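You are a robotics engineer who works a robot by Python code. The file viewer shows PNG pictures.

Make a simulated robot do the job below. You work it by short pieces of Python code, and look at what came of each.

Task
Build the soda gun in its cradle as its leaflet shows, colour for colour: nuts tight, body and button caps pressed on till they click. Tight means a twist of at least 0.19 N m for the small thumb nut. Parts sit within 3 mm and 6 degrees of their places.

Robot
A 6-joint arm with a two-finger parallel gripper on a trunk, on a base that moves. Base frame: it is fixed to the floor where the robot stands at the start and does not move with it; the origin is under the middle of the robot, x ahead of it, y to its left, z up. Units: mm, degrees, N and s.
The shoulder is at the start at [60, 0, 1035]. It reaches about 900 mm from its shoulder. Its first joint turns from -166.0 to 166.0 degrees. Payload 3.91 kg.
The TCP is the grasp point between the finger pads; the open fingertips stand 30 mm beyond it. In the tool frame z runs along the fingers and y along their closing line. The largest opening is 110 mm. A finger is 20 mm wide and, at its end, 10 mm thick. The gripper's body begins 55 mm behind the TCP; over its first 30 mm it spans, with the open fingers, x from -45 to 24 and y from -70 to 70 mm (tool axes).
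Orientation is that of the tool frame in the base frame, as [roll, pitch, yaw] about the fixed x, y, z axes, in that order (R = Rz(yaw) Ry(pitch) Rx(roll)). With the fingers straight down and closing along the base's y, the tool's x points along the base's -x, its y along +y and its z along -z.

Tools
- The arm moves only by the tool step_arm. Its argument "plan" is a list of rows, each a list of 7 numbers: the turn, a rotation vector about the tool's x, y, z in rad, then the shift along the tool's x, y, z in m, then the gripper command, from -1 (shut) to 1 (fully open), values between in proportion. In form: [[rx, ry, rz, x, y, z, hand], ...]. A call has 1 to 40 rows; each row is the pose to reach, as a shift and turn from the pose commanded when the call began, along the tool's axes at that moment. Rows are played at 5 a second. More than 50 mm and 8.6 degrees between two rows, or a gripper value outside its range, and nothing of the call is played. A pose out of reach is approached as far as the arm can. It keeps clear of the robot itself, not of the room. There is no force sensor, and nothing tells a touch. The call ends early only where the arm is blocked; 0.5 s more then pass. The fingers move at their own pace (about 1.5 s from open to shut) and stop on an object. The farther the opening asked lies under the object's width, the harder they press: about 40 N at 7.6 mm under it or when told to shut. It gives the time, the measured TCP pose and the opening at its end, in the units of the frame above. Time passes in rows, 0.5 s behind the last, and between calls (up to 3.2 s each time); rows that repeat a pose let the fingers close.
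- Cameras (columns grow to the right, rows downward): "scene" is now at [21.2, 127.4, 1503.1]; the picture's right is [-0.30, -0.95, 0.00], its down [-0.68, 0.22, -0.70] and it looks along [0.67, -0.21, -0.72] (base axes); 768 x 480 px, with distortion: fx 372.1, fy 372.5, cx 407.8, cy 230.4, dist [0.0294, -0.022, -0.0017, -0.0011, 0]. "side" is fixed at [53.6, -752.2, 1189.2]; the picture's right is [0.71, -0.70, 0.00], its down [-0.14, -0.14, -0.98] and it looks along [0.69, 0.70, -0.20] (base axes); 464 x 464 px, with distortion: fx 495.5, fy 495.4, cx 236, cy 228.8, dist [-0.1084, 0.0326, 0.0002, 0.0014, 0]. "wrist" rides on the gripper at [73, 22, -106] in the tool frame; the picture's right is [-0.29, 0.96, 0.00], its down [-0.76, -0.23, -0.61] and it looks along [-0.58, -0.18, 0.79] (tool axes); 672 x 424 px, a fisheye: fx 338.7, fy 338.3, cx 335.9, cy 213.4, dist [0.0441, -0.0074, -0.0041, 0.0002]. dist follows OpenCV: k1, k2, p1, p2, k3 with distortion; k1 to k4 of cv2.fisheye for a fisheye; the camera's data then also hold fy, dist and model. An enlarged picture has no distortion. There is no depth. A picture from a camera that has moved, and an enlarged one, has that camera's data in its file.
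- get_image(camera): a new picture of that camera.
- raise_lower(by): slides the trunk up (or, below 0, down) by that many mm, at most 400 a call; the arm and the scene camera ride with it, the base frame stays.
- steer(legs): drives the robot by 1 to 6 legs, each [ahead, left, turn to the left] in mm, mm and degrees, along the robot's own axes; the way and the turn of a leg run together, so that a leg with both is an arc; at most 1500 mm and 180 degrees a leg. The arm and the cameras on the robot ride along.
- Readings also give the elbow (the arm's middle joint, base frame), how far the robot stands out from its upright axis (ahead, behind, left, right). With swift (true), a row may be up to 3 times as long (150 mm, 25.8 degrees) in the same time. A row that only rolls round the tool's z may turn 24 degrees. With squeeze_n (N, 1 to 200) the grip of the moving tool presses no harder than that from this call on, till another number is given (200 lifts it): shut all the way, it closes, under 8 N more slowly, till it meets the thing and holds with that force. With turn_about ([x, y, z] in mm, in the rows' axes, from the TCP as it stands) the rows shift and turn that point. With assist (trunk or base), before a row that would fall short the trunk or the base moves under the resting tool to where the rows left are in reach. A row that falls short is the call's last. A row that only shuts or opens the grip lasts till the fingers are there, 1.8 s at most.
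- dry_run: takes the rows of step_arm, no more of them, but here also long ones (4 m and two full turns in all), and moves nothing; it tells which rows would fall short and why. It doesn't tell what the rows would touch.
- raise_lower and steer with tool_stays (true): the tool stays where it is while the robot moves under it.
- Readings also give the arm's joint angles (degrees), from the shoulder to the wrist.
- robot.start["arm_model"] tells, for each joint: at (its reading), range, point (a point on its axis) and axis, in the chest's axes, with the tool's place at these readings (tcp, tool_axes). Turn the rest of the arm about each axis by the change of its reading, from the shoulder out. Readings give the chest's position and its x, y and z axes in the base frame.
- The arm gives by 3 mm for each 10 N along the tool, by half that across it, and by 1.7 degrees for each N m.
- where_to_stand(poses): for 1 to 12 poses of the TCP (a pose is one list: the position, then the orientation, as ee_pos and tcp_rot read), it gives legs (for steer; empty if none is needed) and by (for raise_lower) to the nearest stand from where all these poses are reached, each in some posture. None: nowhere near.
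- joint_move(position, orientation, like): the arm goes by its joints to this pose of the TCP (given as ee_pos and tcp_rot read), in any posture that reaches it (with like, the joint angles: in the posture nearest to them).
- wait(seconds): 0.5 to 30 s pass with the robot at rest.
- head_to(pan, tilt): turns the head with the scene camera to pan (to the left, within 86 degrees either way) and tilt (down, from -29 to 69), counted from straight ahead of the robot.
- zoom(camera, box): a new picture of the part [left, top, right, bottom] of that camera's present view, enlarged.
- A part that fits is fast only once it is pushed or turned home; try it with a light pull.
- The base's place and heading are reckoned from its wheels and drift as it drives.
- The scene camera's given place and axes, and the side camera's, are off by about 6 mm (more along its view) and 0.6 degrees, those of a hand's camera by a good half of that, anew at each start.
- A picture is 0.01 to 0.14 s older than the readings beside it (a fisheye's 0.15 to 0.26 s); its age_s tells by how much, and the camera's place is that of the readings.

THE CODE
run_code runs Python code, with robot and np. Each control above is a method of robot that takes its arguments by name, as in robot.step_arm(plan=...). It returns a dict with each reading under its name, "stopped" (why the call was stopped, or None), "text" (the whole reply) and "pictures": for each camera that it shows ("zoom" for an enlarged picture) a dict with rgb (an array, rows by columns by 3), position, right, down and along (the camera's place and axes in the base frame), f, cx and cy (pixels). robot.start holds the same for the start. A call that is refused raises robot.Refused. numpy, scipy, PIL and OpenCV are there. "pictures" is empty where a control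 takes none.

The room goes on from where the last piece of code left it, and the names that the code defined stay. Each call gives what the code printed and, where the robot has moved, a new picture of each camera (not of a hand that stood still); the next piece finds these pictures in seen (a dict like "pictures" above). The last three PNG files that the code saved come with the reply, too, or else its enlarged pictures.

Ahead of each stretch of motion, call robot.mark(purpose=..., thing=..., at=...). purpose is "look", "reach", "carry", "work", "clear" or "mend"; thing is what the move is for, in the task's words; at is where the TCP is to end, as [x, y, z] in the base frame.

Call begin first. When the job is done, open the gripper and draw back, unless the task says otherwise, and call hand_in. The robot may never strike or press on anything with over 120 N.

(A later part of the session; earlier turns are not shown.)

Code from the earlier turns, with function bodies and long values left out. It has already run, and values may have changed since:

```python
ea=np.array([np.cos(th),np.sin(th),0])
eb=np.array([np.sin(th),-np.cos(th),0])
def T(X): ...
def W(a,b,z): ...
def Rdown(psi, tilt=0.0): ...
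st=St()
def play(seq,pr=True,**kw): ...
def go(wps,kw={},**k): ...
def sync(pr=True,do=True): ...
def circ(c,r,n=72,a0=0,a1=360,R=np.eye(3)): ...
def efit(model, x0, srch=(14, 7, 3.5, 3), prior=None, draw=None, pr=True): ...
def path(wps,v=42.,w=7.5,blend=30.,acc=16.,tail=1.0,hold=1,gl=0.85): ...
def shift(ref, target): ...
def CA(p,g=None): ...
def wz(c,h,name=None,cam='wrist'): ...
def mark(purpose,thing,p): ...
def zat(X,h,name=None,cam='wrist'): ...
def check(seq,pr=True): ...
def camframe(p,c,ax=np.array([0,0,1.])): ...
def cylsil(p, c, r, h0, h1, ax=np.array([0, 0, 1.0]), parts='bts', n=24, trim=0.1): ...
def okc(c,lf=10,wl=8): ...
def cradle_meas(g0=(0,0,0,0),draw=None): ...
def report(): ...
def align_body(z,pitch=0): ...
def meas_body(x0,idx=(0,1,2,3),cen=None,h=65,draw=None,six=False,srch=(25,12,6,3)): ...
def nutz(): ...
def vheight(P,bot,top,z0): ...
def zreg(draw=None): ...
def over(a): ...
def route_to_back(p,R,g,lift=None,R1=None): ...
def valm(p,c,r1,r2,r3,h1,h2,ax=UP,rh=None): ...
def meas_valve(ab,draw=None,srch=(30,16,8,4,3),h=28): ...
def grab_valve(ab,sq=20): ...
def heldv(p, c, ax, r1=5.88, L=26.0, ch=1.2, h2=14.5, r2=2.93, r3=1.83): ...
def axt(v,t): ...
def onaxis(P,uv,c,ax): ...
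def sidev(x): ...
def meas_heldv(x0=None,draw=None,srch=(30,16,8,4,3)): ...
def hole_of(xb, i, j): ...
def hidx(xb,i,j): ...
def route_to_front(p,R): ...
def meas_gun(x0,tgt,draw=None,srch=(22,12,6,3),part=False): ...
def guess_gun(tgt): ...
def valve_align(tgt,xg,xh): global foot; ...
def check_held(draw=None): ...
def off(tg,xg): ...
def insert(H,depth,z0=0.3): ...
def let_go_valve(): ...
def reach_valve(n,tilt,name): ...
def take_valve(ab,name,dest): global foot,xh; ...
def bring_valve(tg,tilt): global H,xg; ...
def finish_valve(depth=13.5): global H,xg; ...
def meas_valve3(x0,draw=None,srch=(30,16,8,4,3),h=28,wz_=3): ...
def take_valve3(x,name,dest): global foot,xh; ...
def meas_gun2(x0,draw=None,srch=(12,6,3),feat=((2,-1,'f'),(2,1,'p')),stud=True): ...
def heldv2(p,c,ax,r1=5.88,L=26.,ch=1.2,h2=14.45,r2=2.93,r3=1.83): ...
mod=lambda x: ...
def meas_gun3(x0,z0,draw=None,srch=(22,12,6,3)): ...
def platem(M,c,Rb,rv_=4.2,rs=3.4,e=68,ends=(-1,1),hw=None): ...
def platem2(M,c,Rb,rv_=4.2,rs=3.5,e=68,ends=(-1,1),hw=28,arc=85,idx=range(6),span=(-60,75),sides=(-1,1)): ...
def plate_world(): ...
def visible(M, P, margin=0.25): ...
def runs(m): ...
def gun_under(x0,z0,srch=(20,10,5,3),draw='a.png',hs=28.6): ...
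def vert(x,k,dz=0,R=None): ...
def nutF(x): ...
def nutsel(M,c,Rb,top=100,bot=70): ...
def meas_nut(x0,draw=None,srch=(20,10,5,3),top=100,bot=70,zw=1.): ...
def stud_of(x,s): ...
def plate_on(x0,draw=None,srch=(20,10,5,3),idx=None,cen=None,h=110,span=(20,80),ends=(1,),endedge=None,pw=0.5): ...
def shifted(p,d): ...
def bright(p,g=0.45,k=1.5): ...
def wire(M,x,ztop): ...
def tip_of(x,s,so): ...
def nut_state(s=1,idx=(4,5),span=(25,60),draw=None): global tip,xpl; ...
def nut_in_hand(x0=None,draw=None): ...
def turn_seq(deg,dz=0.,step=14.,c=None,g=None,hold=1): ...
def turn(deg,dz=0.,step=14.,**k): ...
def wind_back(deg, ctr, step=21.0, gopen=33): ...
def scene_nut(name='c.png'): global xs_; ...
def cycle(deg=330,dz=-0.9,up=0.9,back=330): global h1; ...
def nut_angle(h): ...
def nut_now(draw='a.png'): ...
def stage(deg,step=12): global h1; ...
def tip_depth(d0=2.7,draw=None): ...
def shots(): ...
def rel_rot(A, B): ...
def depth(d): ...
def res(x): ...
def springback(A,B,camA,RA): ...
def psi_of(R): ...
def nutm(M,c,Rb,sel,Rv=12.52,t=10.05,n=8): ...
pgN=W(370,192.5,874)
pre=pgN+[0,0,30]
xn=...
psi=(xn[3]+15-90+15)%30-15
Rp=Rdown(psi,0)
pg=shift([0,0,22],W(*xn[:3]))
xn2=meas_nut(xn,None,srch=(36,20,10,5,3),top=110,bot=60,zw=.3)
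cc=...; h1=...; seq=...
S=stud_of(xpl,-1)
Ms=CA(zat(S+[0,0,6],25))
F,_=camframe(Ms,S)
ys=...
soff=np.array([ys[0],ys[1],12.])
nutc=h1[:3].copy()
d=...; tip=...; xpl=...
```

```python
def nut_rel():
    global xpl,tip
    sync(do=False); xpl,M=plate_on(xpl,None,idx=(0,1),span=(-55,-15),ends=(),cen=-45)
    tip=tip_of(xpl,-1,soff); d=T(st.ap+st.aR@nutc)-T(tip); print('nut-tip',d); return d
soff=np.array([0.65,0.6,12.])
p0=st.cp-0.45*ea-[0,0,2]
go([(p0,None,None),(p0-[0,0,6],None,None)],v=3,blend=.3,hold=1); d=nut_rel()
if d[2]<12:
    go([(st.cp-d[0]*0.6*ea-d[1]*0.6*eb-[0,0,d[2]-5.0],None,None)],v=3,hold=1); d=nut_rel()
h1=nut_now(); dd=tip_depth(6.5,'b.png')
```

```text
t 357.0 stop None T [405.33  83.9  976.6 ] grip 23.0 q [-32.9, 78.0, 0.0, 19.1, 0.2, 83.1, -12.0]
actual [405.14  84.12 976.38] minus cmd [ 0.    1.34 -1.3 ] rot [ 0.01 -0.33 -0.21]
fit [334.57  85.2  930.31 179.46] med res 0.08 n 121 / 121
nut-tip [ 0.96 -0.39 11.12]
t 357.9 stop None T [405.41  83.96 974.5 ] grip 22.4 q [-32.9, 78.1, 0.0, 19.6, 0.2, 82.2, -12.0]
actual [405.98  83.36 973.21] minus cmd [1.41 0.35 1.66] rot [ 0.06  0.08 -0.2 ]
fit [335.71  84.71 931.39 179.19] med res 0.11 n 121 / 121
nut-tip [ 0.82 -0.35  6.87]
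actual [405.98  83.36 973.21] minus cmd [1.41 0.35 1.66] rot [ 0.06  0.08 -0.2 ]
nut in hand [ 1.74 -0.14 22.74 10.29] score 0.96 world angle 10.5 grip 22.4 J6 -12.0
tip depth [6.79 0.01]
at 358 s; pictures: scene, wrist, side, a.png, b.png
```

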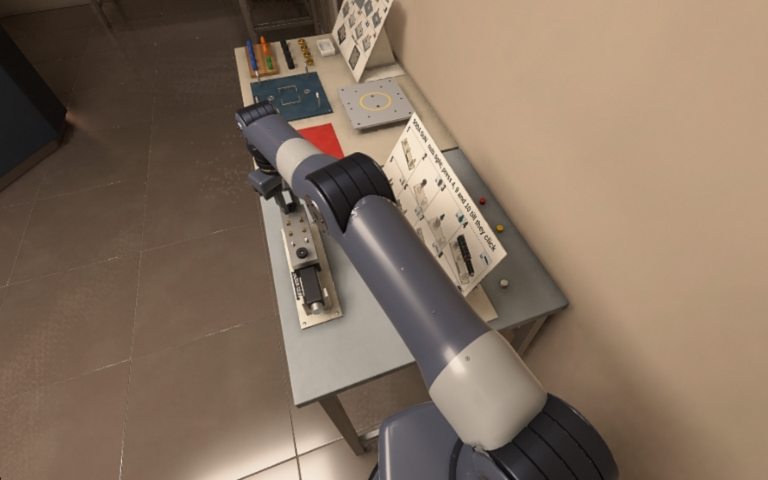

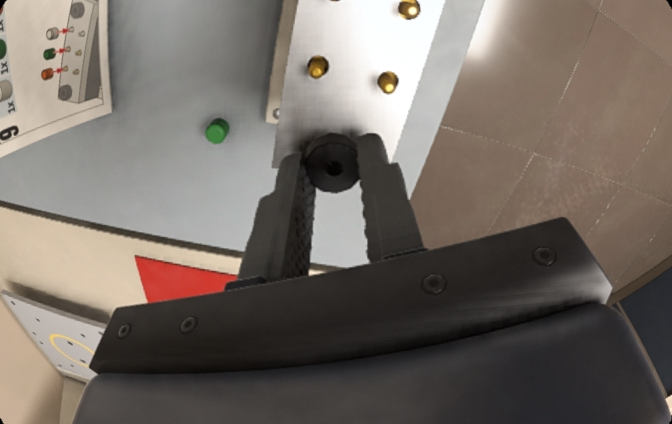

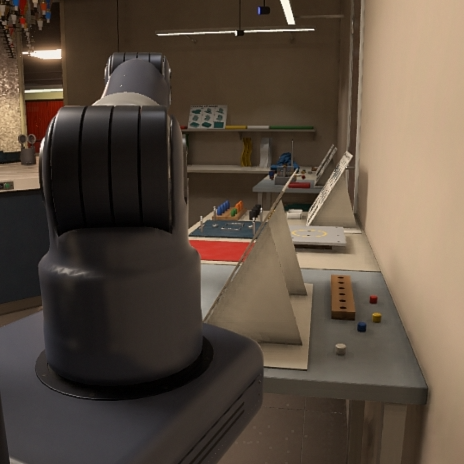

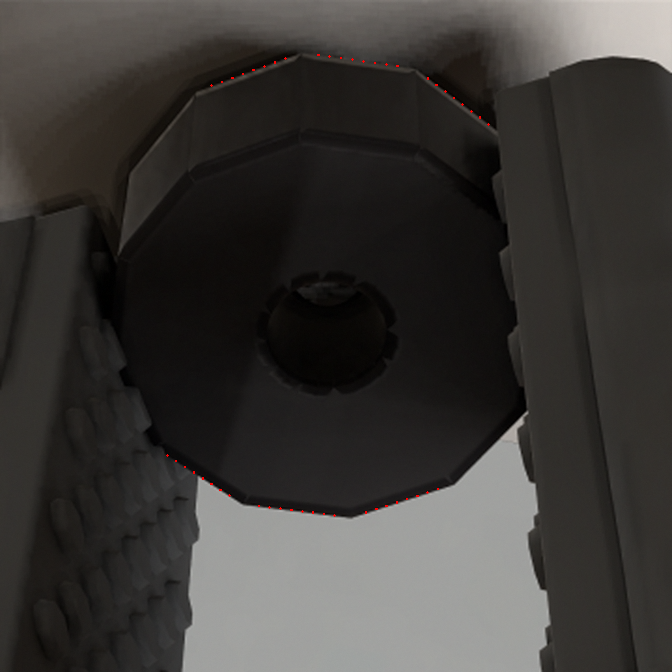

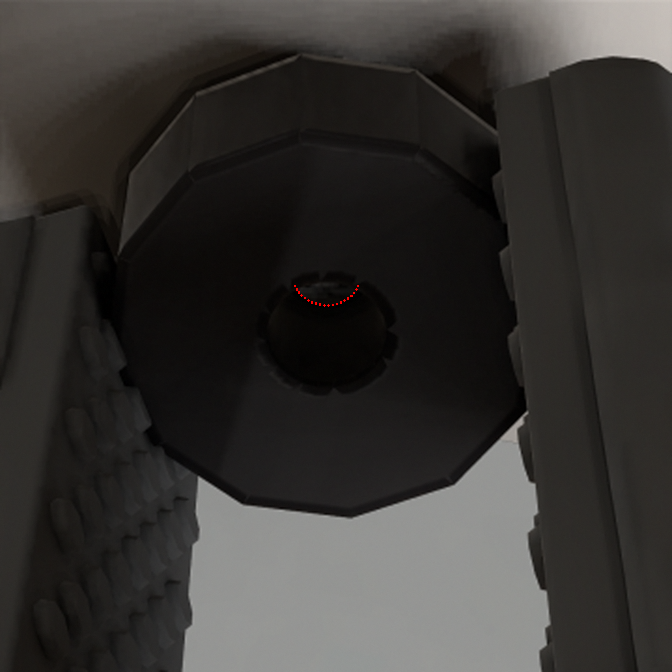

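```python
mark('work','thumb nut',st.cp-[0,0,4])
cs=h1[:3]*[1,1,0]; tip0=tip.copy()
r=turn(178,-0.5,step=16,c=cs,hold=2); h1=nut_now(); dd=tip_depth(dd-.5)
def regrip(up,sq=25):
    global cs
    J=st.r['joint angles'][-1]; need=(15-h1[3])%30      # winding back raises the nut's angle in the hand
    back=need+30*np.floor((J+166-need)/30)
    wind_back(back,st.cp+st.cR@(h1[:3]*[1,1,0])+[0,0,up],step=22.5)
    play([(st.cp,st.cR,0)],squeeze_n=sq,pr=False); cs=np.zeros(3); return back
def run_down(up,sq=25):
    global h1,dd
    regrip(up,sq); deg=166-st.r['joint angles'][-1]
    turn(deg,-deg/360,step=22.5,c=cs,hold=2); h1=nut_now(); dd=tip_depth(dd-deg/360,'b.png'); return deg
tot=178
if dd<6.6:
    tot+=run_down(0.6); print(tot)
Zs=zat(tip0,14,'c.png',cam='scene')
```

```text
rows 15 leaf (168, 'tip', 2) wall 271 max joint step 14.9 ik err 0.0 min|q5| 81.0 min q3 20.0 end [-33.  77.   0.  22.   0.  81. 166.]
t 361.0 stop None T [401.74  86.54 972.7 ] grip 22.7 q [-32.8, 76.8, 0.0, 22.3, 0.2, 80.7, 165.3]
actual [402.59  85.51 972.98] minus cmd [0.87 0.47 1.92] rot [0.19 0.2  0.33]
nut in hand [ 1.69 -0.13 22.79  9.55] score 0.95 world angle 7.2 grip 22.7 J6 165.3
tip depth [6.26 0.01]
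rows 17 leaf (154, 'tip', 7) wall 271 max joint step 21.8 ik err 0.0 min|q5| 81.0 min q3 21.0 end [ -33.   78.    0.   21.    0.   81. -139.]
t 365.0 stop None T [402.94  85.3  971.2 ] grip 32.8 q [-32.9, 77.4, 0.0, 21.5, 0.3, 81.1, -139.8]
rows 17 leaf (162, 'hand', 2) wall 271 max joint step 21.8 ik err 0.0 min|q5| 81.0 min q3 21.0 end [-33.  77.   0.  22.   0.  81. 166.]
t 369.4 stop None T [404.54  85.78 969.9 ] grip 22.4 q [-32.9, 77.5, 0.0, 21.3, 0.1, 81.1, 165.9]
actual [404.76  87.11 970.42] minus cmd [ 1.67  3.07 -0.38] rot [ 0.01 -0.02  0.23]
nut in hand [-1.09 -0.39 21.27 -9.63] score 1.0 world angle 18.4 grip 22.4 J6 165.9
tip depth [ 5.64 -0.02]
483.7
at 369 s; pictures: scene, wrist, side, a.png, b.png, c.png
```

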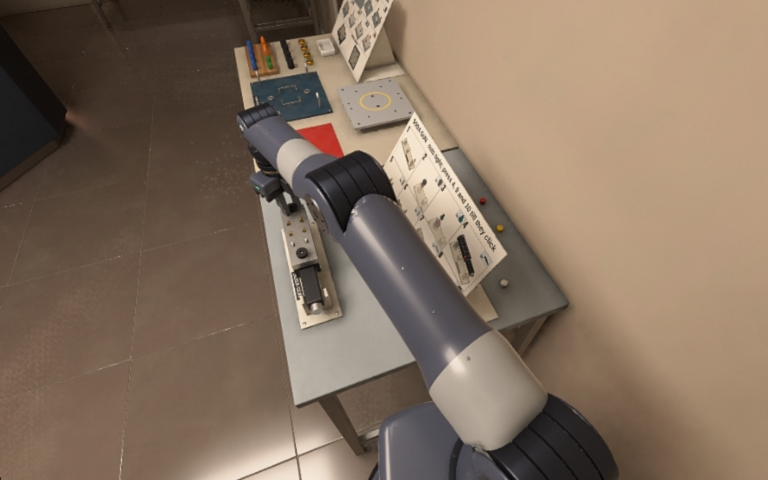

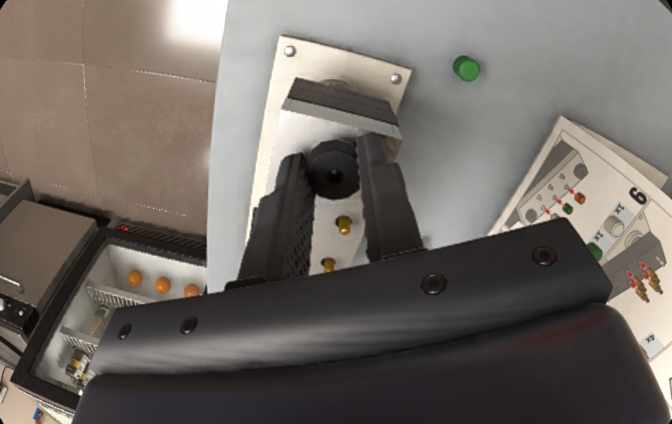

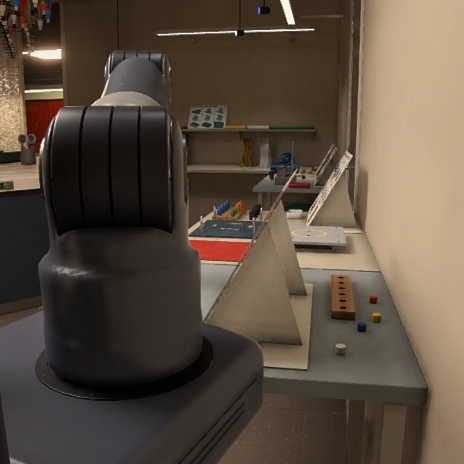

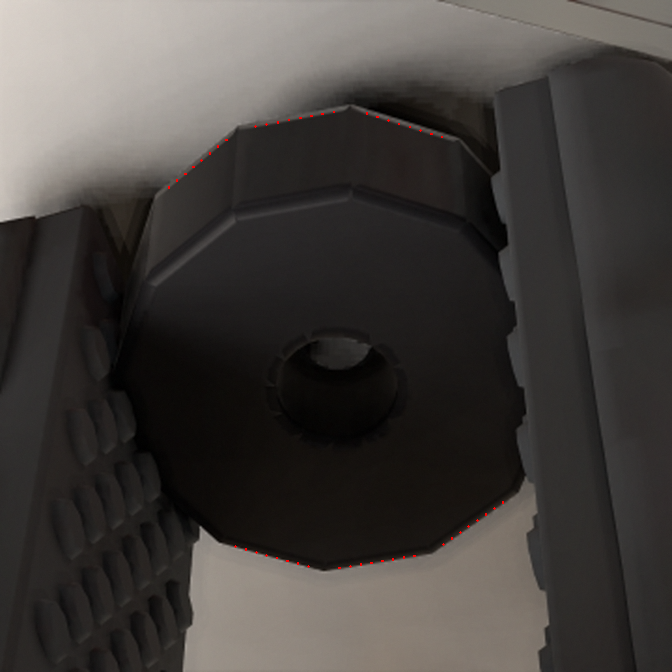

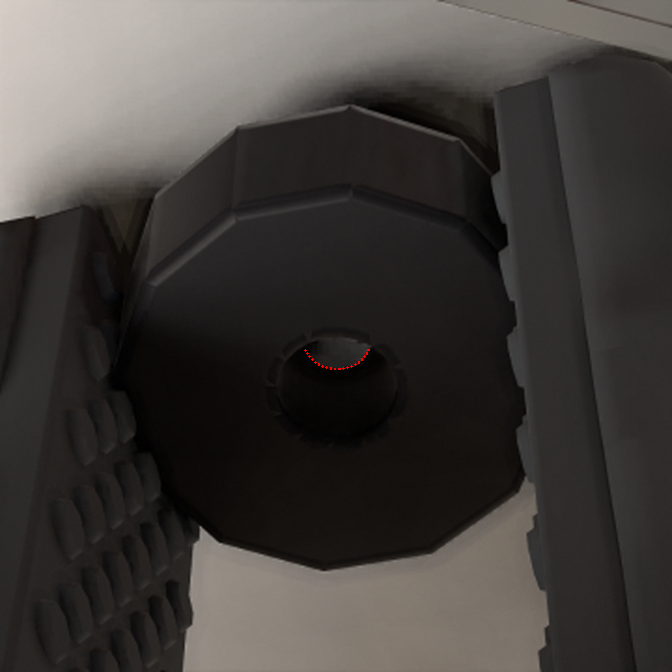

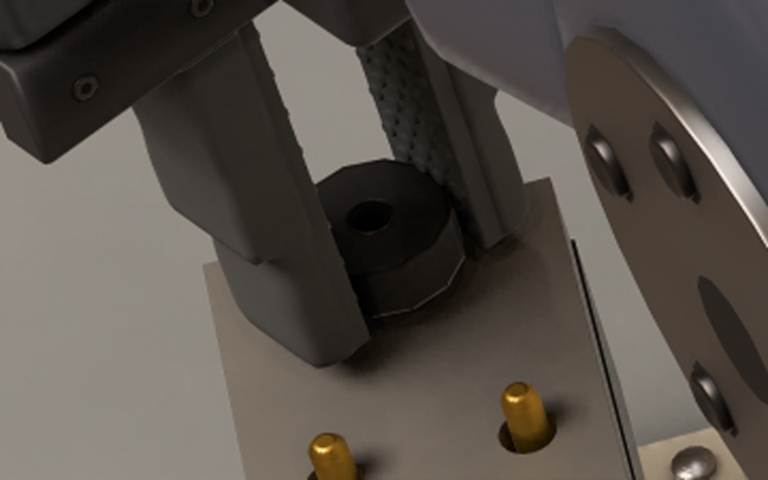

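```python
for k in range(2):
    tot+=run_down(0.2); print('total',tot)
```

```text
rows 18 leaf (153, 'tip', 7) wall 271 max joint step 21.6 ik err 0.0 min|q5| 81.0 min q3 21.0 end [ -33.   77.    0.   22.    0.   81. -158.]
t 373.5 stop None T [401.24  85.49 970.8 ] grip 32.3 q [-33.0, 76.9, 0.0, 22.6, -0.1, 80.4, -158.6]
rows 18 leaf (161, 'hand', 2) wall 271 max joint step 21.6 ik err 0.0 min|q5| 81.0 min q3 22.0 end [-33.  77.   0.  22.   0.  81. 166.]
t 378.1 stop None T [402.3   85.35 969.  ] grip 22.2 q [-32.9, 77.2, 0.0, 22.2, -0.1, 80.6, 165.8]
actual [402.54  86.9  968.93] minus cmd [ 0.57  2.61 -1.18] rot [-0.19  0.19  0.3 ]
nut in hand [ 0.56 -0.13 20.52  8.43] score 0.9 world angle 6.2 grip 22.2 J6 165.8
tip depth [4.52 0.01]
total 808.2
rows 17 leaf (153, 'tip', 7) wall 271 max joint step 21.9 ik err 0.0 min|q5| 81.0 min q3 22.0 end [ -33.   77.    0.   22.    0.   81. -140.]
t 382.0 stop None T [402.47  85.1  969.3 ] grip 33.4 q [-33.0, 77.3, 0.0, 21.8, -0.1, 80.9, -141.0]
rows 17 leaf (162, 'hand', 2) wall 272 max joint step 21.9 ik err 0.0 min|q5| 81.0 min q3 22.0 end [-33.  77.   0.  22.   0.  81. 166.]
t 386.5 stop None T [402.58  84.22 969.  ] grip 23.0 q [-33.1, 77.5, 0.0, 21.5, -0.1, 80.8, 166.2]
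actual [403.13  84.65 968.88] minus cmd [ 0.76  0.77 -0.58] rot [-0.1   0.12 -0.04]
nut in hand [ 0.11 -0.12 20.79 16.76] score 0.91 world angle 15.0 grip 23.0 J6 166.2
tip depth [3.66 0.02]
total 1114.8000000000002
at 387 s; pictures: scene, wrist, side, a.png, b.png
```

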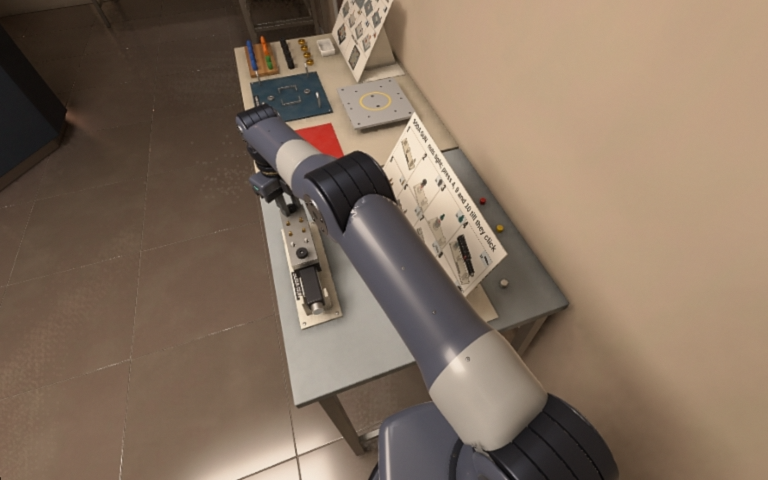

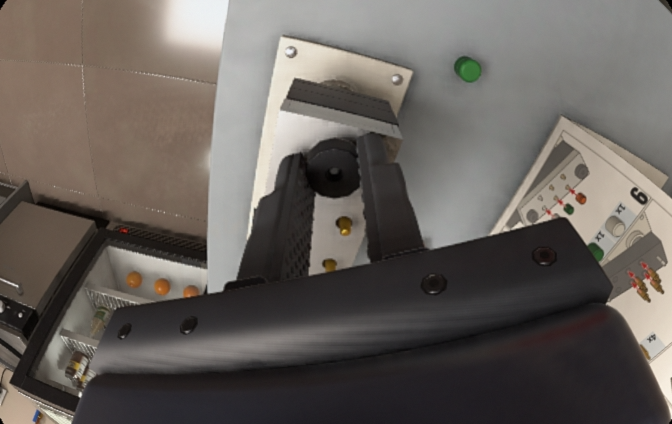

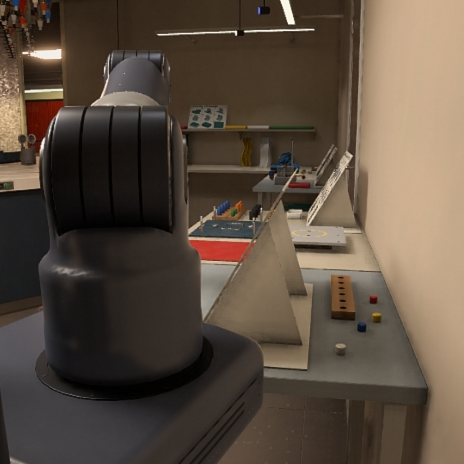

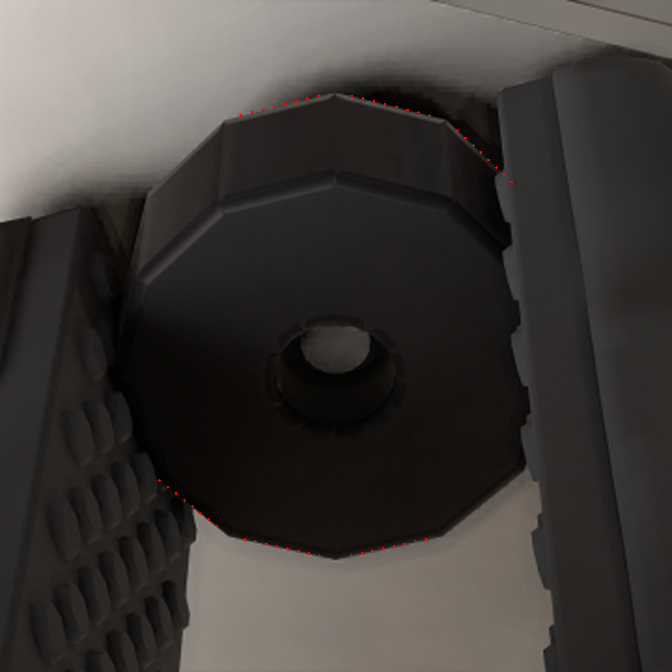

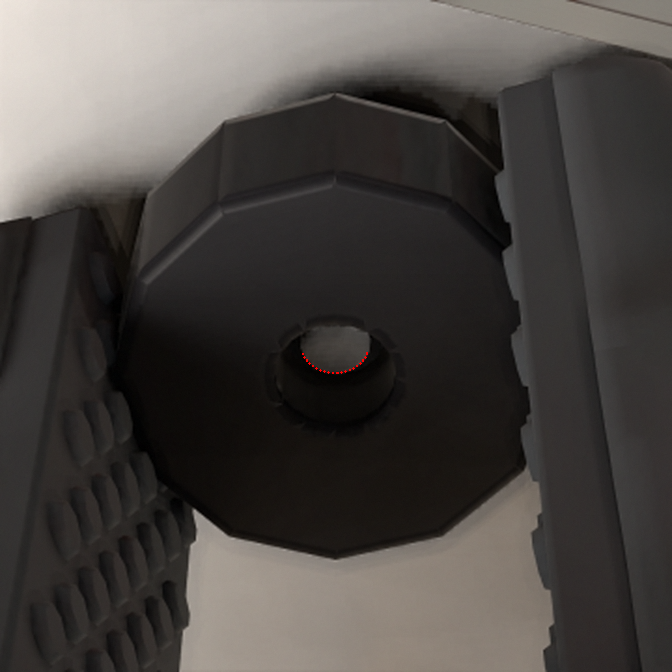

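```python
tot+=run_down(0.9); print('total',tot)
J=st.r['joint angles'][-1]; need=(15-h1[3])%30; back=need+30*np.floor((J+50-need)/30)
wind_back(back,st.cp+st.cR@(h1[:3]*[1,1,0])+[0,0,0.2],step=22.5)
play([(st.cp,st.cR,0)],squeeze_n=55); cs=np.zeros(3)
h1=nut_now(); 
lag,mv=stage(45,10); dd=tip_depth(dd,'b.png')
```

```text
rows 18 leaf (153, 'tip', 7) wall 271 max joint step 21.9 ik err 0.0 min|q5| 81.0 min q3 22.0 end [ -33.   77.    0.   22.    0.   81. -162.]
t 390.6 stop None T [403.15  86.05 970.3 ] grip 32.7 q [-32.9, 77.5, 0.0, 21.2, 0.3, 81.3, -162.7]
rows 18 leaf (162, 'hand', 3) wall 271 max joint step 21.9 ik err 0.0 min|q5| 81.0 min q3 22.0 end [-33.  77.   0.  22.   0.  81. 166.]
t 395.1 stop None T [402.82  85.47 969.6 ] grip 22.6 q [-32.9, 77.5, 0.0, 21.5, 0.1, 81.0, 166.0]
actual [402.77  85.56 969.59] minus cmd [0.37 1.84 0.15] rot [-0.03 -0.06 -0.12]
nut in hand [ 0.51 -0.12 22.21  8.47] score 0.92 world angle 6.7 grip 22.6 J6 166.0
tip depth [2.74 0.03]
total 1443.0000000000002
rows 12 leaf (153, 'tip', 8) wall 271 max joint step 20.7 ik err 0.0 min|q5| 81.0 min q3 21.0 end [-33.  78.   0.  21.   0.  81. -20.]
t 398.2 stop None T [403.83  84.7  969.3 ] grip 33.2 q [-33.0, 77.8, 0.0, 20.9, -0.1, 81.4, -20.7]
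t 398.8 stop None T [403.83  84.7  969.1 ] grip 23.0 q [-32.9, 77.5, 0.0, 21.5, 0.2, 80.8, -20.8]
actual [402.02  84.7  969.81] minus cmd [-0.75  1.35  0.17] rot [ 0.15 -0.05  0.21]
nut in hand [-0.5  -0.04 21.85 15.13] score 1.0 world angle 6.5 grip 23.0 J6 -20.8
rows 8 leaf (168, 'tip', 7) wall 271 max joint step 9.0 ik err 0.0 min|q5| 81.0 min q3 22.0 end [-33.  78.   0.  22.   0.  81.  25.]
t 400.5 stop None T [403.63  84.81 969.1 ] grip 22.2 q [-33.0, 77.5, 0.0, 21.4, 0.0, 80.9, 24.1]
actual [403.34  86.88 969.01] minus cmd [ 0.56  3.53 -0.51] rot [-0.04 -0.01  0.35]
nut in hand [-1.54 -0.38 23.13  7.01] score 0.98 world angle 13.2 grip 22.2 J6 24.1
lag -8.1 nut moved (mod 30) 6.7
tip depth [2.92 0.01]
at 401 s; pictures: scene, wrist, side, a.png, b.png
```

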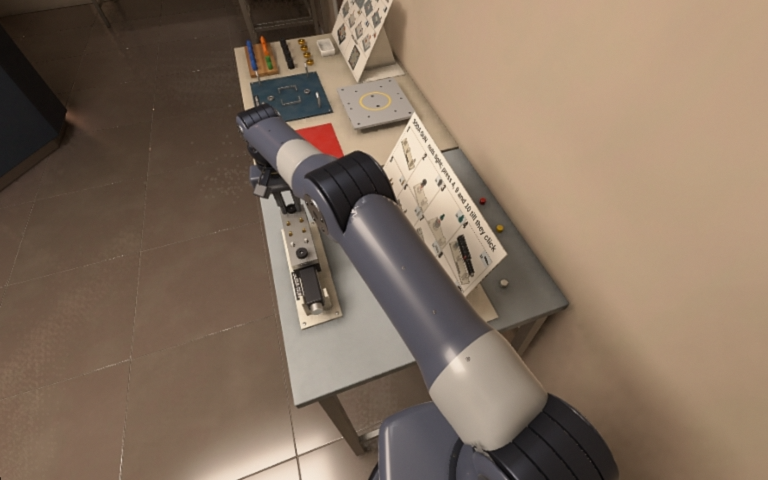

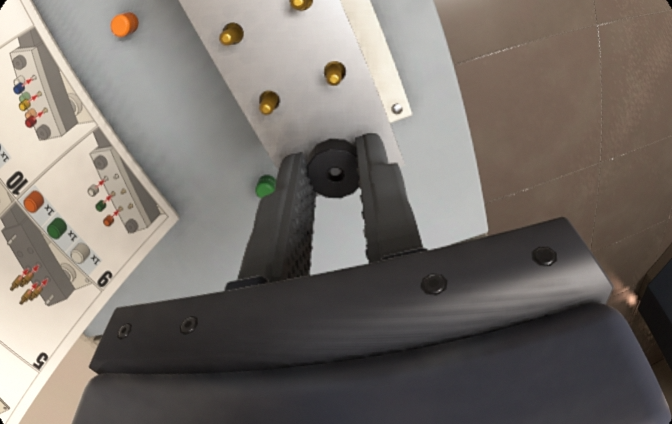

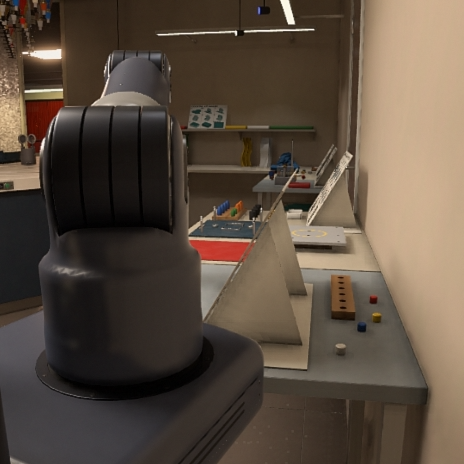

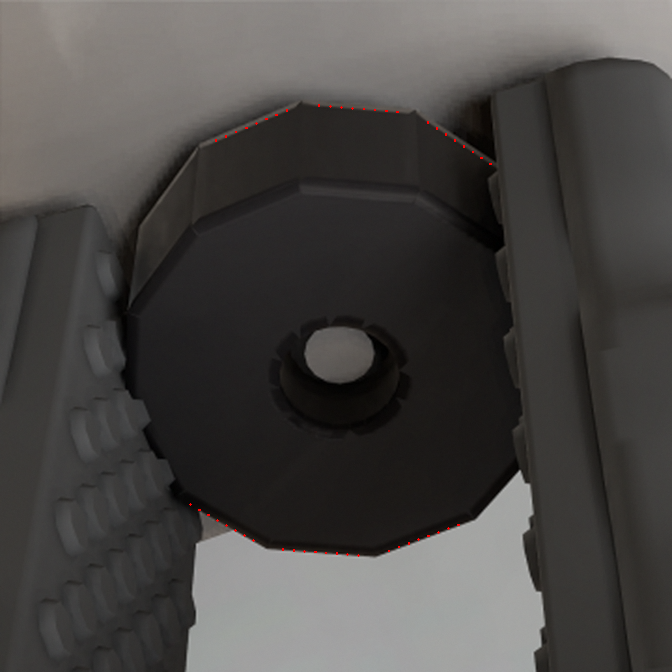

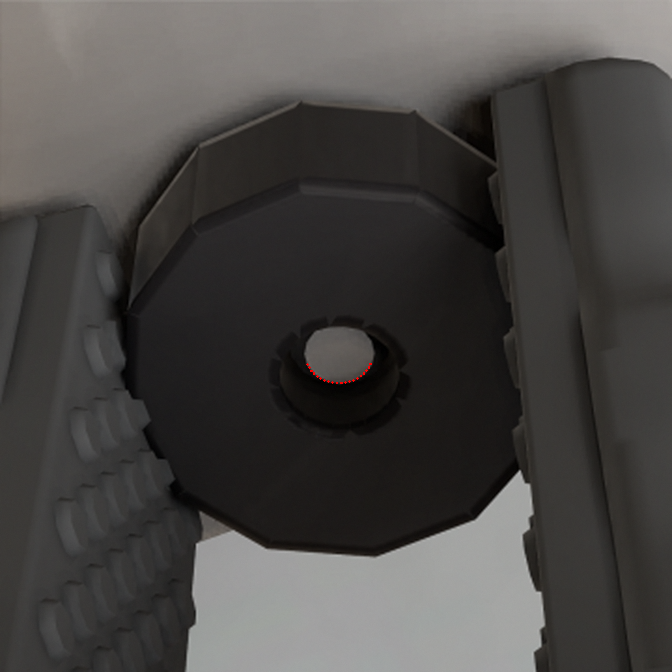

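```python
lag,mv=stage(15,4)
def shots():
    return [CA(wz(c_,h_)) for c_,h_ in (([70,130],60),([420,110],50),([130,300],55),([240,190],50),([600,130],60))]
if abs(mv)<3:
    A=shots(); RA=st.aR.copy(); camA=np.array(A[0]['position'])
    mark('clear','thumb nut',st.cp+[0,0,30])
    play([(st.cp,st.cR,33)]*2); sync(do=False)
    B=shots(); springback(A,B,camA,RA); a0=h1[3]; h1=nut_now(); print('nut turned back in the hand by',(h1[3]-a0+15)%30-15); dd=tip_depth(2.7)
```

```text
rows 7 leaf (168, 'tip', 1) wall 271 max joint step 3.8 ik err 0.0 min|q5| 81.0 min q3 22.0 end [-33.  78.   0.  22.   0.  81.  40.]
t 402.0 stop None T [403.46  85.05 969.1 ] grip 22.3 q [-33.0, 77.5, 0.0, 21.6, 0.0, 80.8, 38.6]
actual [402.86  84.79 969.02] minus cmd [ 0.09  1.44 -0.45] rot [-0.01 -0.08  0.84]
nut in hand [-1.75 -0.37 23.09  5.15] score 0.98 world angle 25.9 grip 22.3 J6 38.6
lag -1.9 nut moved (mod 30) 12.7
at 402 s; pictures: scene, wrist, side, a.png
```

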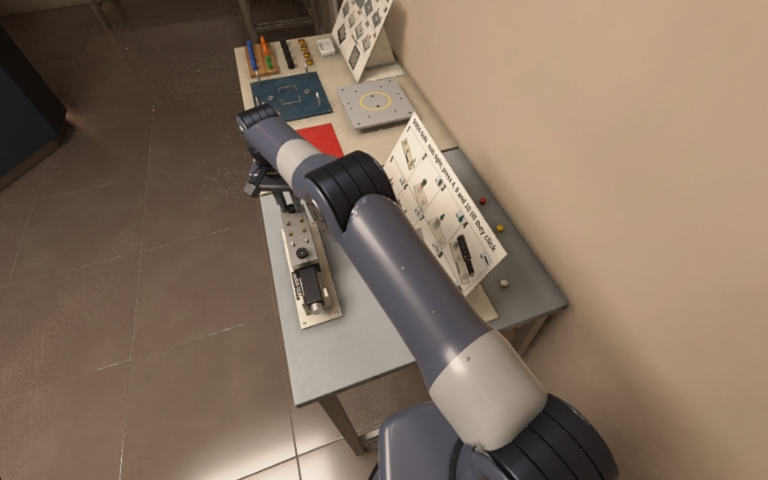

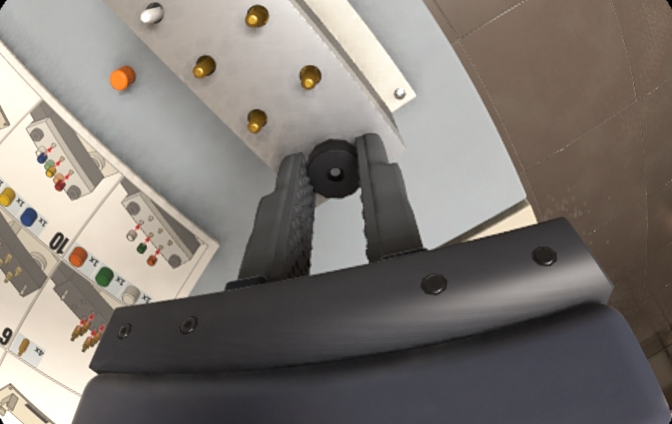

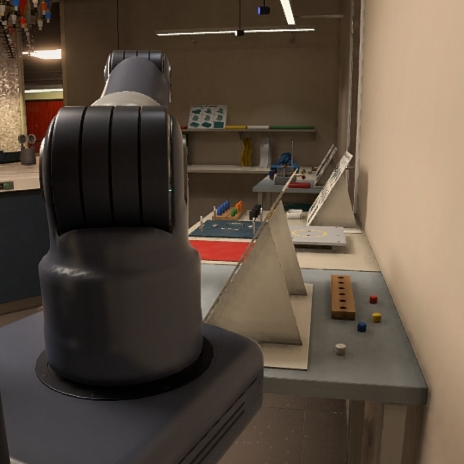

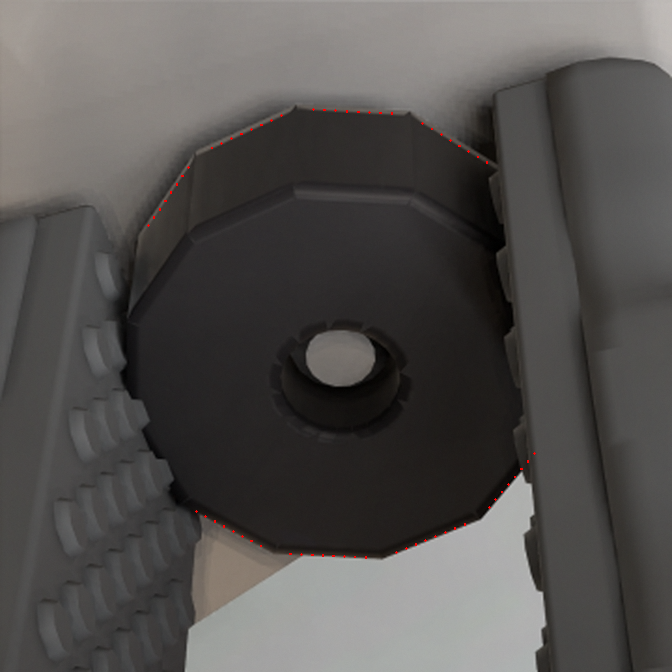

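```python
lag,mv=stage(10,3)
def shots():
    return [CA(wz(c_,h_)) for c_,h_ in (([50,170],50),([400,90],50),([130,290],55),([130,90],45),([600,130],60))]
if abs(mv)<4:
    A=shots(); RA=st.aR.copy(); camA=np.array(A[0]['position'])
    mark('clear','thumb nut',st.cp+[0,0,30])
    play([(st.cp,st.cR,33)]*2); sync(do=False)
    B=shots(); springback(A,B,camA,RA); a0=h1[3]; h1=nut_now(); print('nut turned back in the hand by',(h1[3]-a0+15)%30-15); dd=tip_depth(2.7)
```

```text
rows 7 leaf (169, 'tip', 1) wall 271 max joint step 2.5 ik err 0.0 min|q5| 81.0 min q3 21.0 end [-33.  78.   0.  22.   0.  81.  50.]
t 403.5 stop None T [402.8   84.97 969.3 ] grip 22.4 q [-33.0, 77.3, 0.0, 21.9, -0.1, 80.6, 48.5]
actual [403.05  84.98 967.3 ] minus cmd [ 0.27  1.63 -2.15] rot [-0.04  0.07  0.91]
nut in hand [-2.03 -0.38 23.17  3.67] score 1.0 world angle 4.3 grip 22.4 J6 48.5
lag -1.5 nut moved (mod 30) 8.4
at 404 s; pictures: scene, wrist, side, a.png
```

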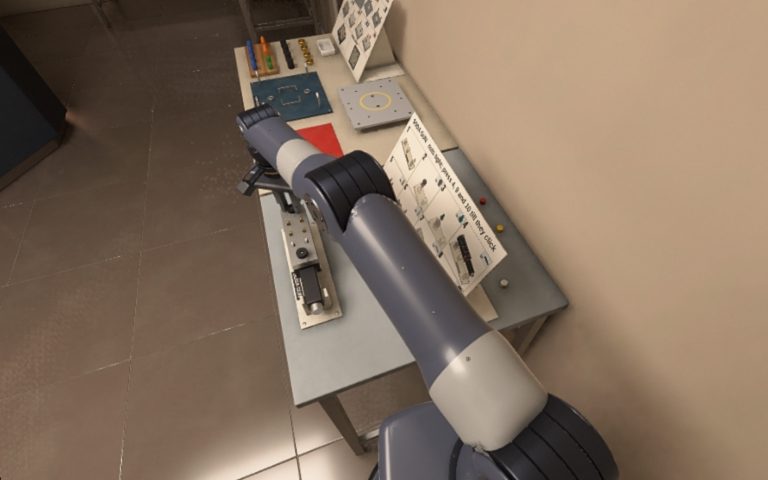

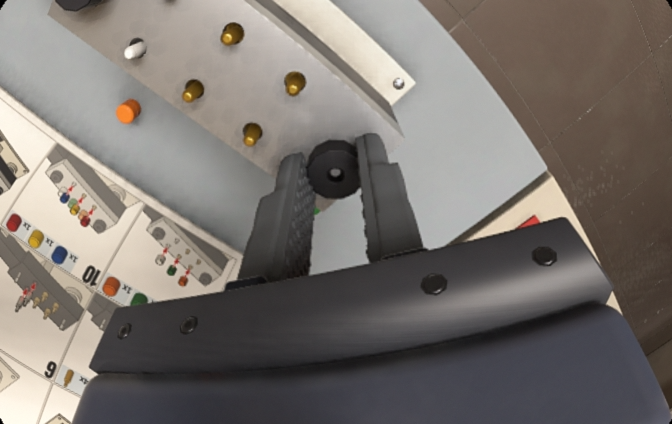

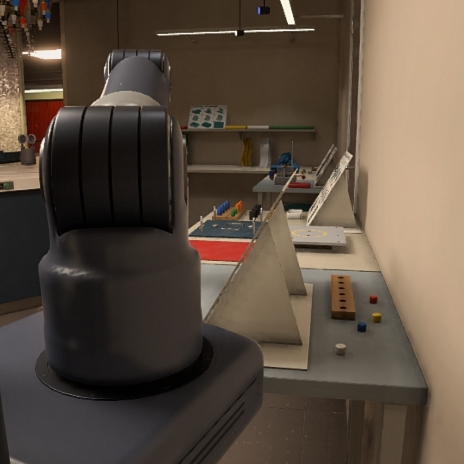

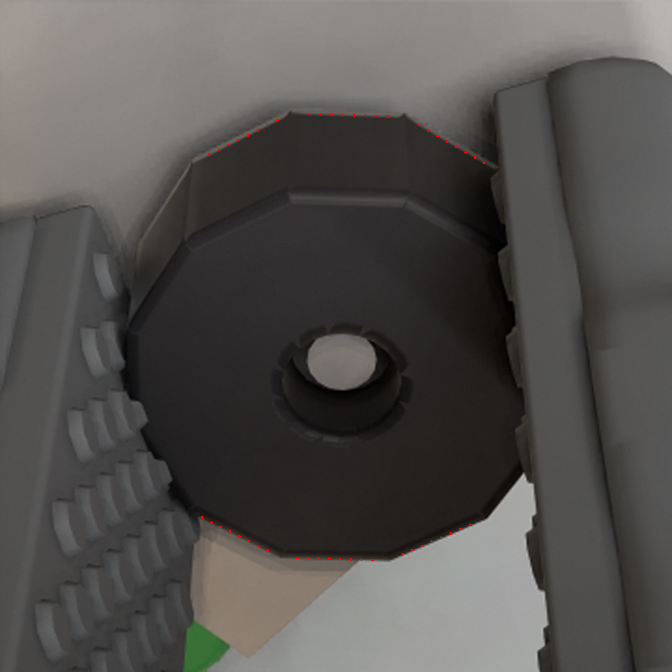

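```python
A=shots(); RA=st.aR.copy(); camA=np.array(A[0]['position']); w0=nut_angle(h1)
mark('clear','thumb nut',st.cp+[0,0,30])
play([(st.cp,st.cR,33)]*2); sync(do=False)
B=shots(); springback(A,B,camA,RA); a0=h1[3]; h1=nut_now(); print('nut turned in the hand by',(h1[3]-a0+15)%30-15); dd=tip_depth(2.7)
xpl,M=plate_on(np.r_[335.5,85,931.5,179.3],'b.png',idx=(0,1),span=(-50,-10),ends=(),cen=-35)
```

```text
t 404.3 stop None T [402.86  84.88 968.8 ] grip 33.5 q [-33.0, 77.5, 0.0, 21.6, -0.1, 80.9, 49.4]
actual [402.2   85.07 968.49] minus cmd [-0.58  1.72 -0.96] rot [-0.14 -0.06  0.1 ]
60 [21.35 19.42]
13 [ 1.2  -4.26]
60 [21.48 13.43]
17 [-3.3  25.71]
39 [ 16.77 -16.65]
camera turned (tool axes) [-0.01  0.12  1.15] shift [0.3  1.17 0.17] 0.05114637225677571
actual [402.2   85.07 968.49] minus cmd [-0.58  1.72 -0.96] rot [-0.14 -0.06  0.1 ]
nut in hand [-2.06 -0.26 22.67  2.8 ] score 0.98 world angle 4.3 grip 33.5 J6 49.4
nut turned in the hand by -0.8790481341882064
tip depth [2.87 0.02]
fit [334.43  81.57 938.8  179.53] med res 0.1 n 98 / 121
at 404 s; pictures: scene, wrist, side, a.png, b.png
```

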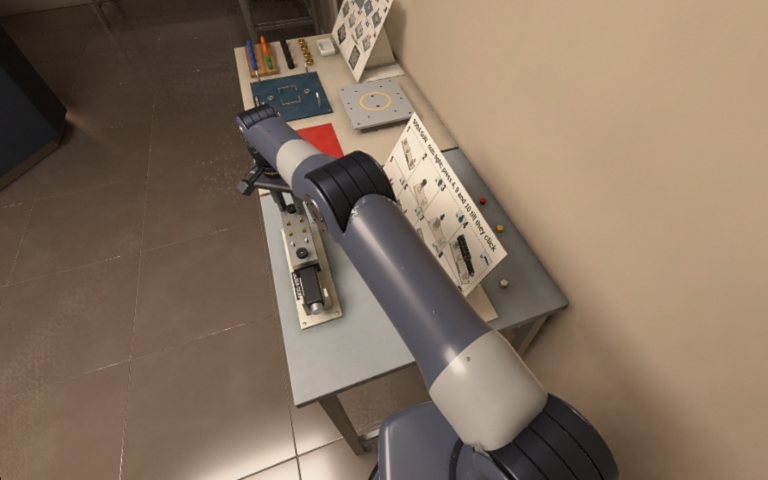

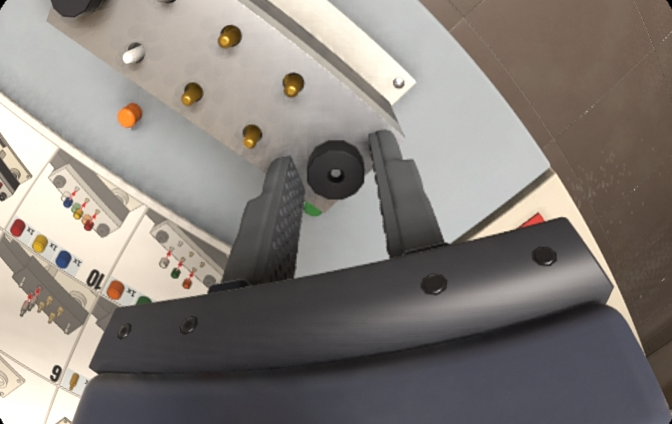

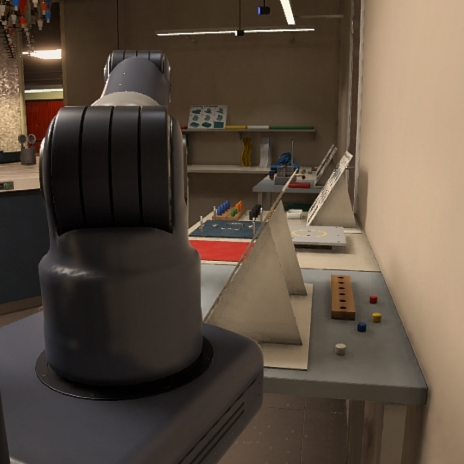

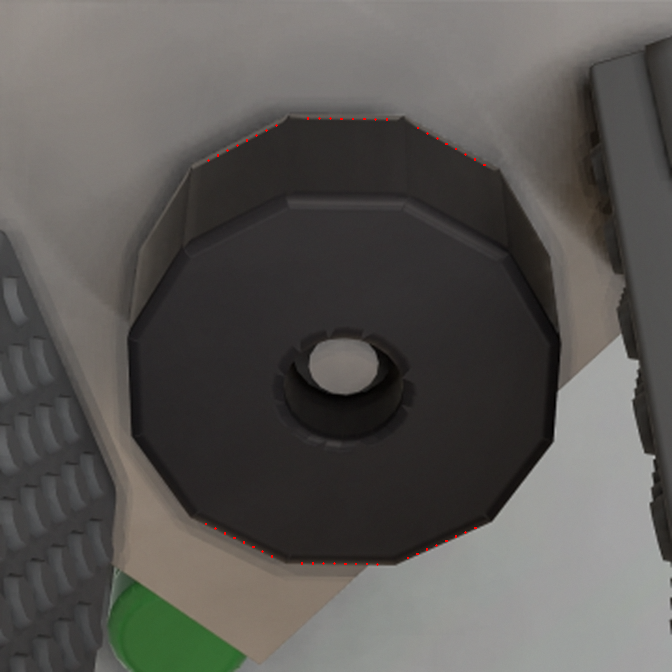

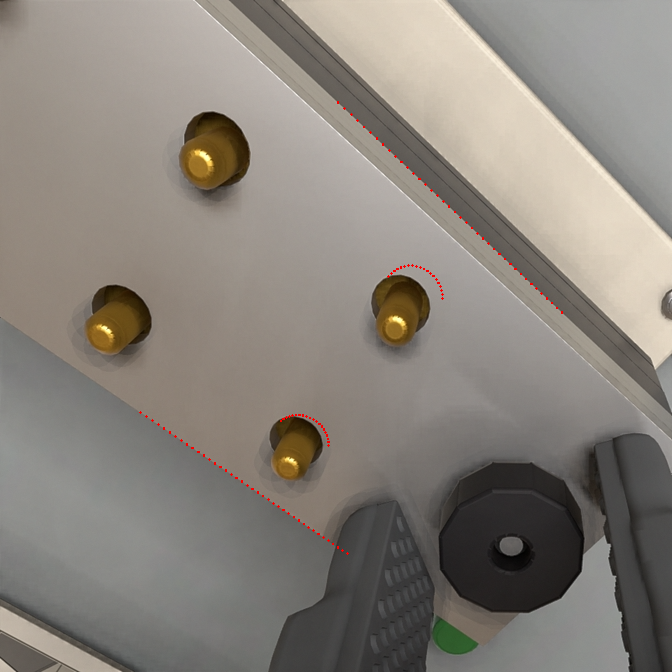

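```python
Rp=Rdown(-23.5); pg=W(267.7,84.6,969.3)
mark('reach','thumb nut',pg)
seq=path([(st.cp+[0,0,26],None,33),(pg+[0,0,26],Rp,34),(pg+[0,0,15],Rp,34)],hold=2,blend=10,w=8.2); cc=check(seq)
print([np.r_[T(s[0]),psi_of(s[1])].round() for s in seq])
if okc(cc):
    play(seq); sync(do=False)
    xn=meas_nut(np.array([268,85.5,946.5,21.5]),'a.png',srch=(45,30,16,8,4,3),top=125,bot=55,zw=1); d=st.aR.T@(W(*xn[:3])-st.ap); print('in tool',d)
```

```text
rows 15 leaf (161, 'tip', 0) wall 271 max joint step 7.9 ik err 0.0 min|q5| 59.0 min q3 21.0 end [-37.  54.   0.  67.   0.  59.  -1.]
[array([403.,  83., 976.,  32.]), array([401.,  83., 994.,  31.]), array([385.,  84., 995.,  24.]), array([366.,  84., 995.,  17.]), array([348.,  84., 995.,   9.]), array([329.,  84., 995.,   1.]), array([310.,  84., 995.,  -6.]), array([292.,  84., 995., -14.]), array([278.,  85., 995., -19.]), array([269.,  85., 993., -23.]), array([268.,  85., 989., -24.]), array([268.,  85., 986., -24.]), array([268.,  85., 984., -24.]), array([268.,  85., 984., -24.]), array([268.,  85., 984., -24.])]
t 407.4 stop None T [267.02  86.78 983.6 ] grip 33.5 q [-37.2, 53.7, 0.0, 67.2, -0.1, 59.0, -1.5]
actual [268.67  85.76 984.47] minus cmd [0.97 1.16 0.17] rot [-0.14 -0.08  0.11]
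fit [269.33  85.37 947.12  21.42] med res 0.15 n 60 / 65
in tool [-0.85  0.17 37.35]
at 407 s; pictures: scene, wrist, side, a.png
```

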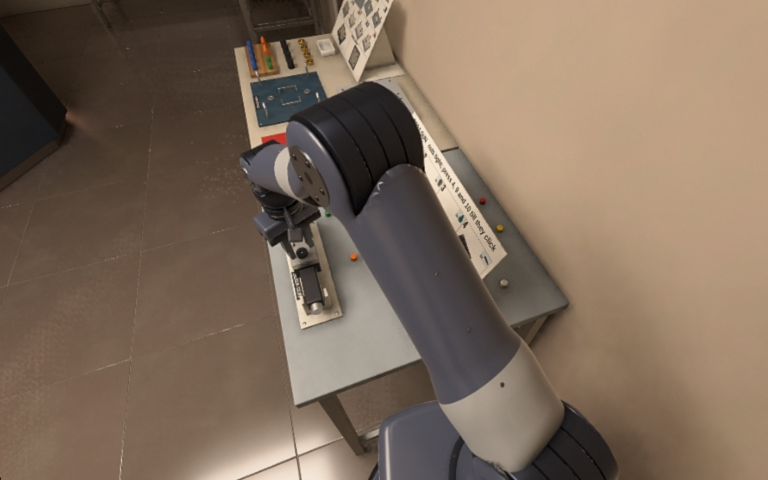

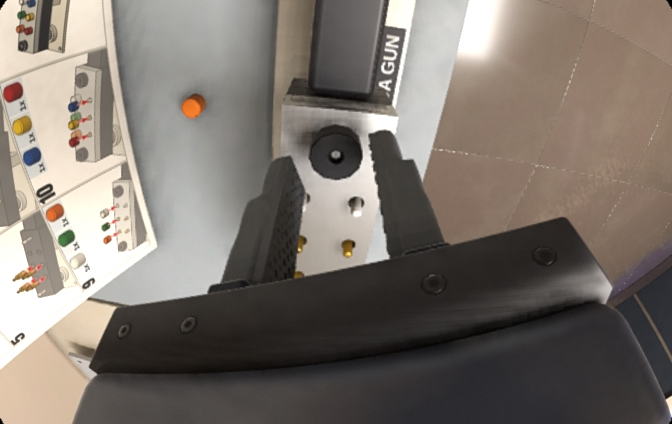

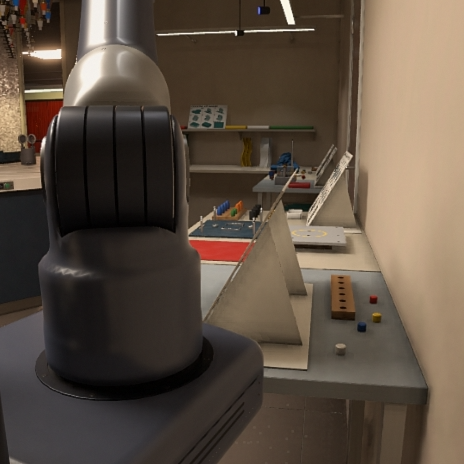

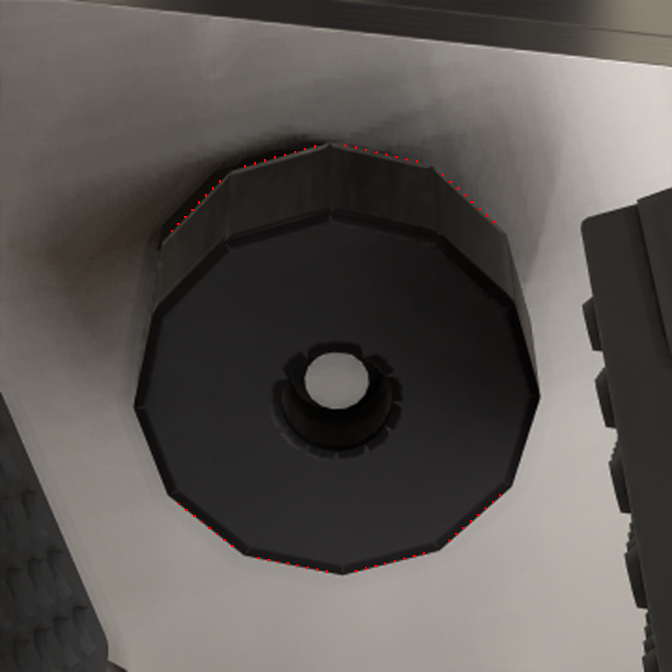

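```python
pg=shift([0,0,22],W(*xn[:3]))
go([(pg,None,33)],hold=0)
mark('work','thumb nut',pg)
play([(st.cp,st.cR,0)]*2,squeeze_n=55); cs=np.zeros(3)
h1=nut_now()
lag,mv=stage(20,4); dd=tip_depth(2.7)
```

```text
t 408.7 stop None T [267.43  84.4  969.  ] grip 33.5 q [-37.3, 55.4, 0.0, 67.3, -0.1, 57.3, -1.3]
t 409.4 stop None T [267.95  84.87 967.8 ] grip 23.0 q [-37.3, 55.5, 0.0, 67.1, 0.0, 57.5, -1.4]
actual [267.89  84.71 968.68] minus cmd [-0.5   0.57 -0.27] rot [-0.14 -0.08  0.13]
nut in hand [ 0.35 -0.13 21.4  15.07] score 0.98 world angle 21.4 grip 23.0 J6 -1.4
rows 8 leaf (167, 'tip', 7) wall 271 max joint step 4.0 ik err 0.0 min|q5| 57.0 min q3 67.0 end [-37.  56.   0.  67.   0.  57.  19.]
t 411.1 stop None T [267.44  85.98 968.  ] grip 23.4 q [-37.1, 55.4, 0.0, 67.2, 0.2, 57.5, 18.0]
actual [268.81  85.56 967.96] minus cmd [ 0.42  1.42 -0.93] rot [ 0.08 -0.24  0.39]
nut in hand [-0.9  -0.38 22.62 -0.61] score 1.0 world angle 25.5 grip 23.4 J6 18.0
lag 14.3 nut moved (mod 30) 4.1
tip depth [2.93 0.01]
at 411 s; pictures: scene, wrist, side, a.png
```

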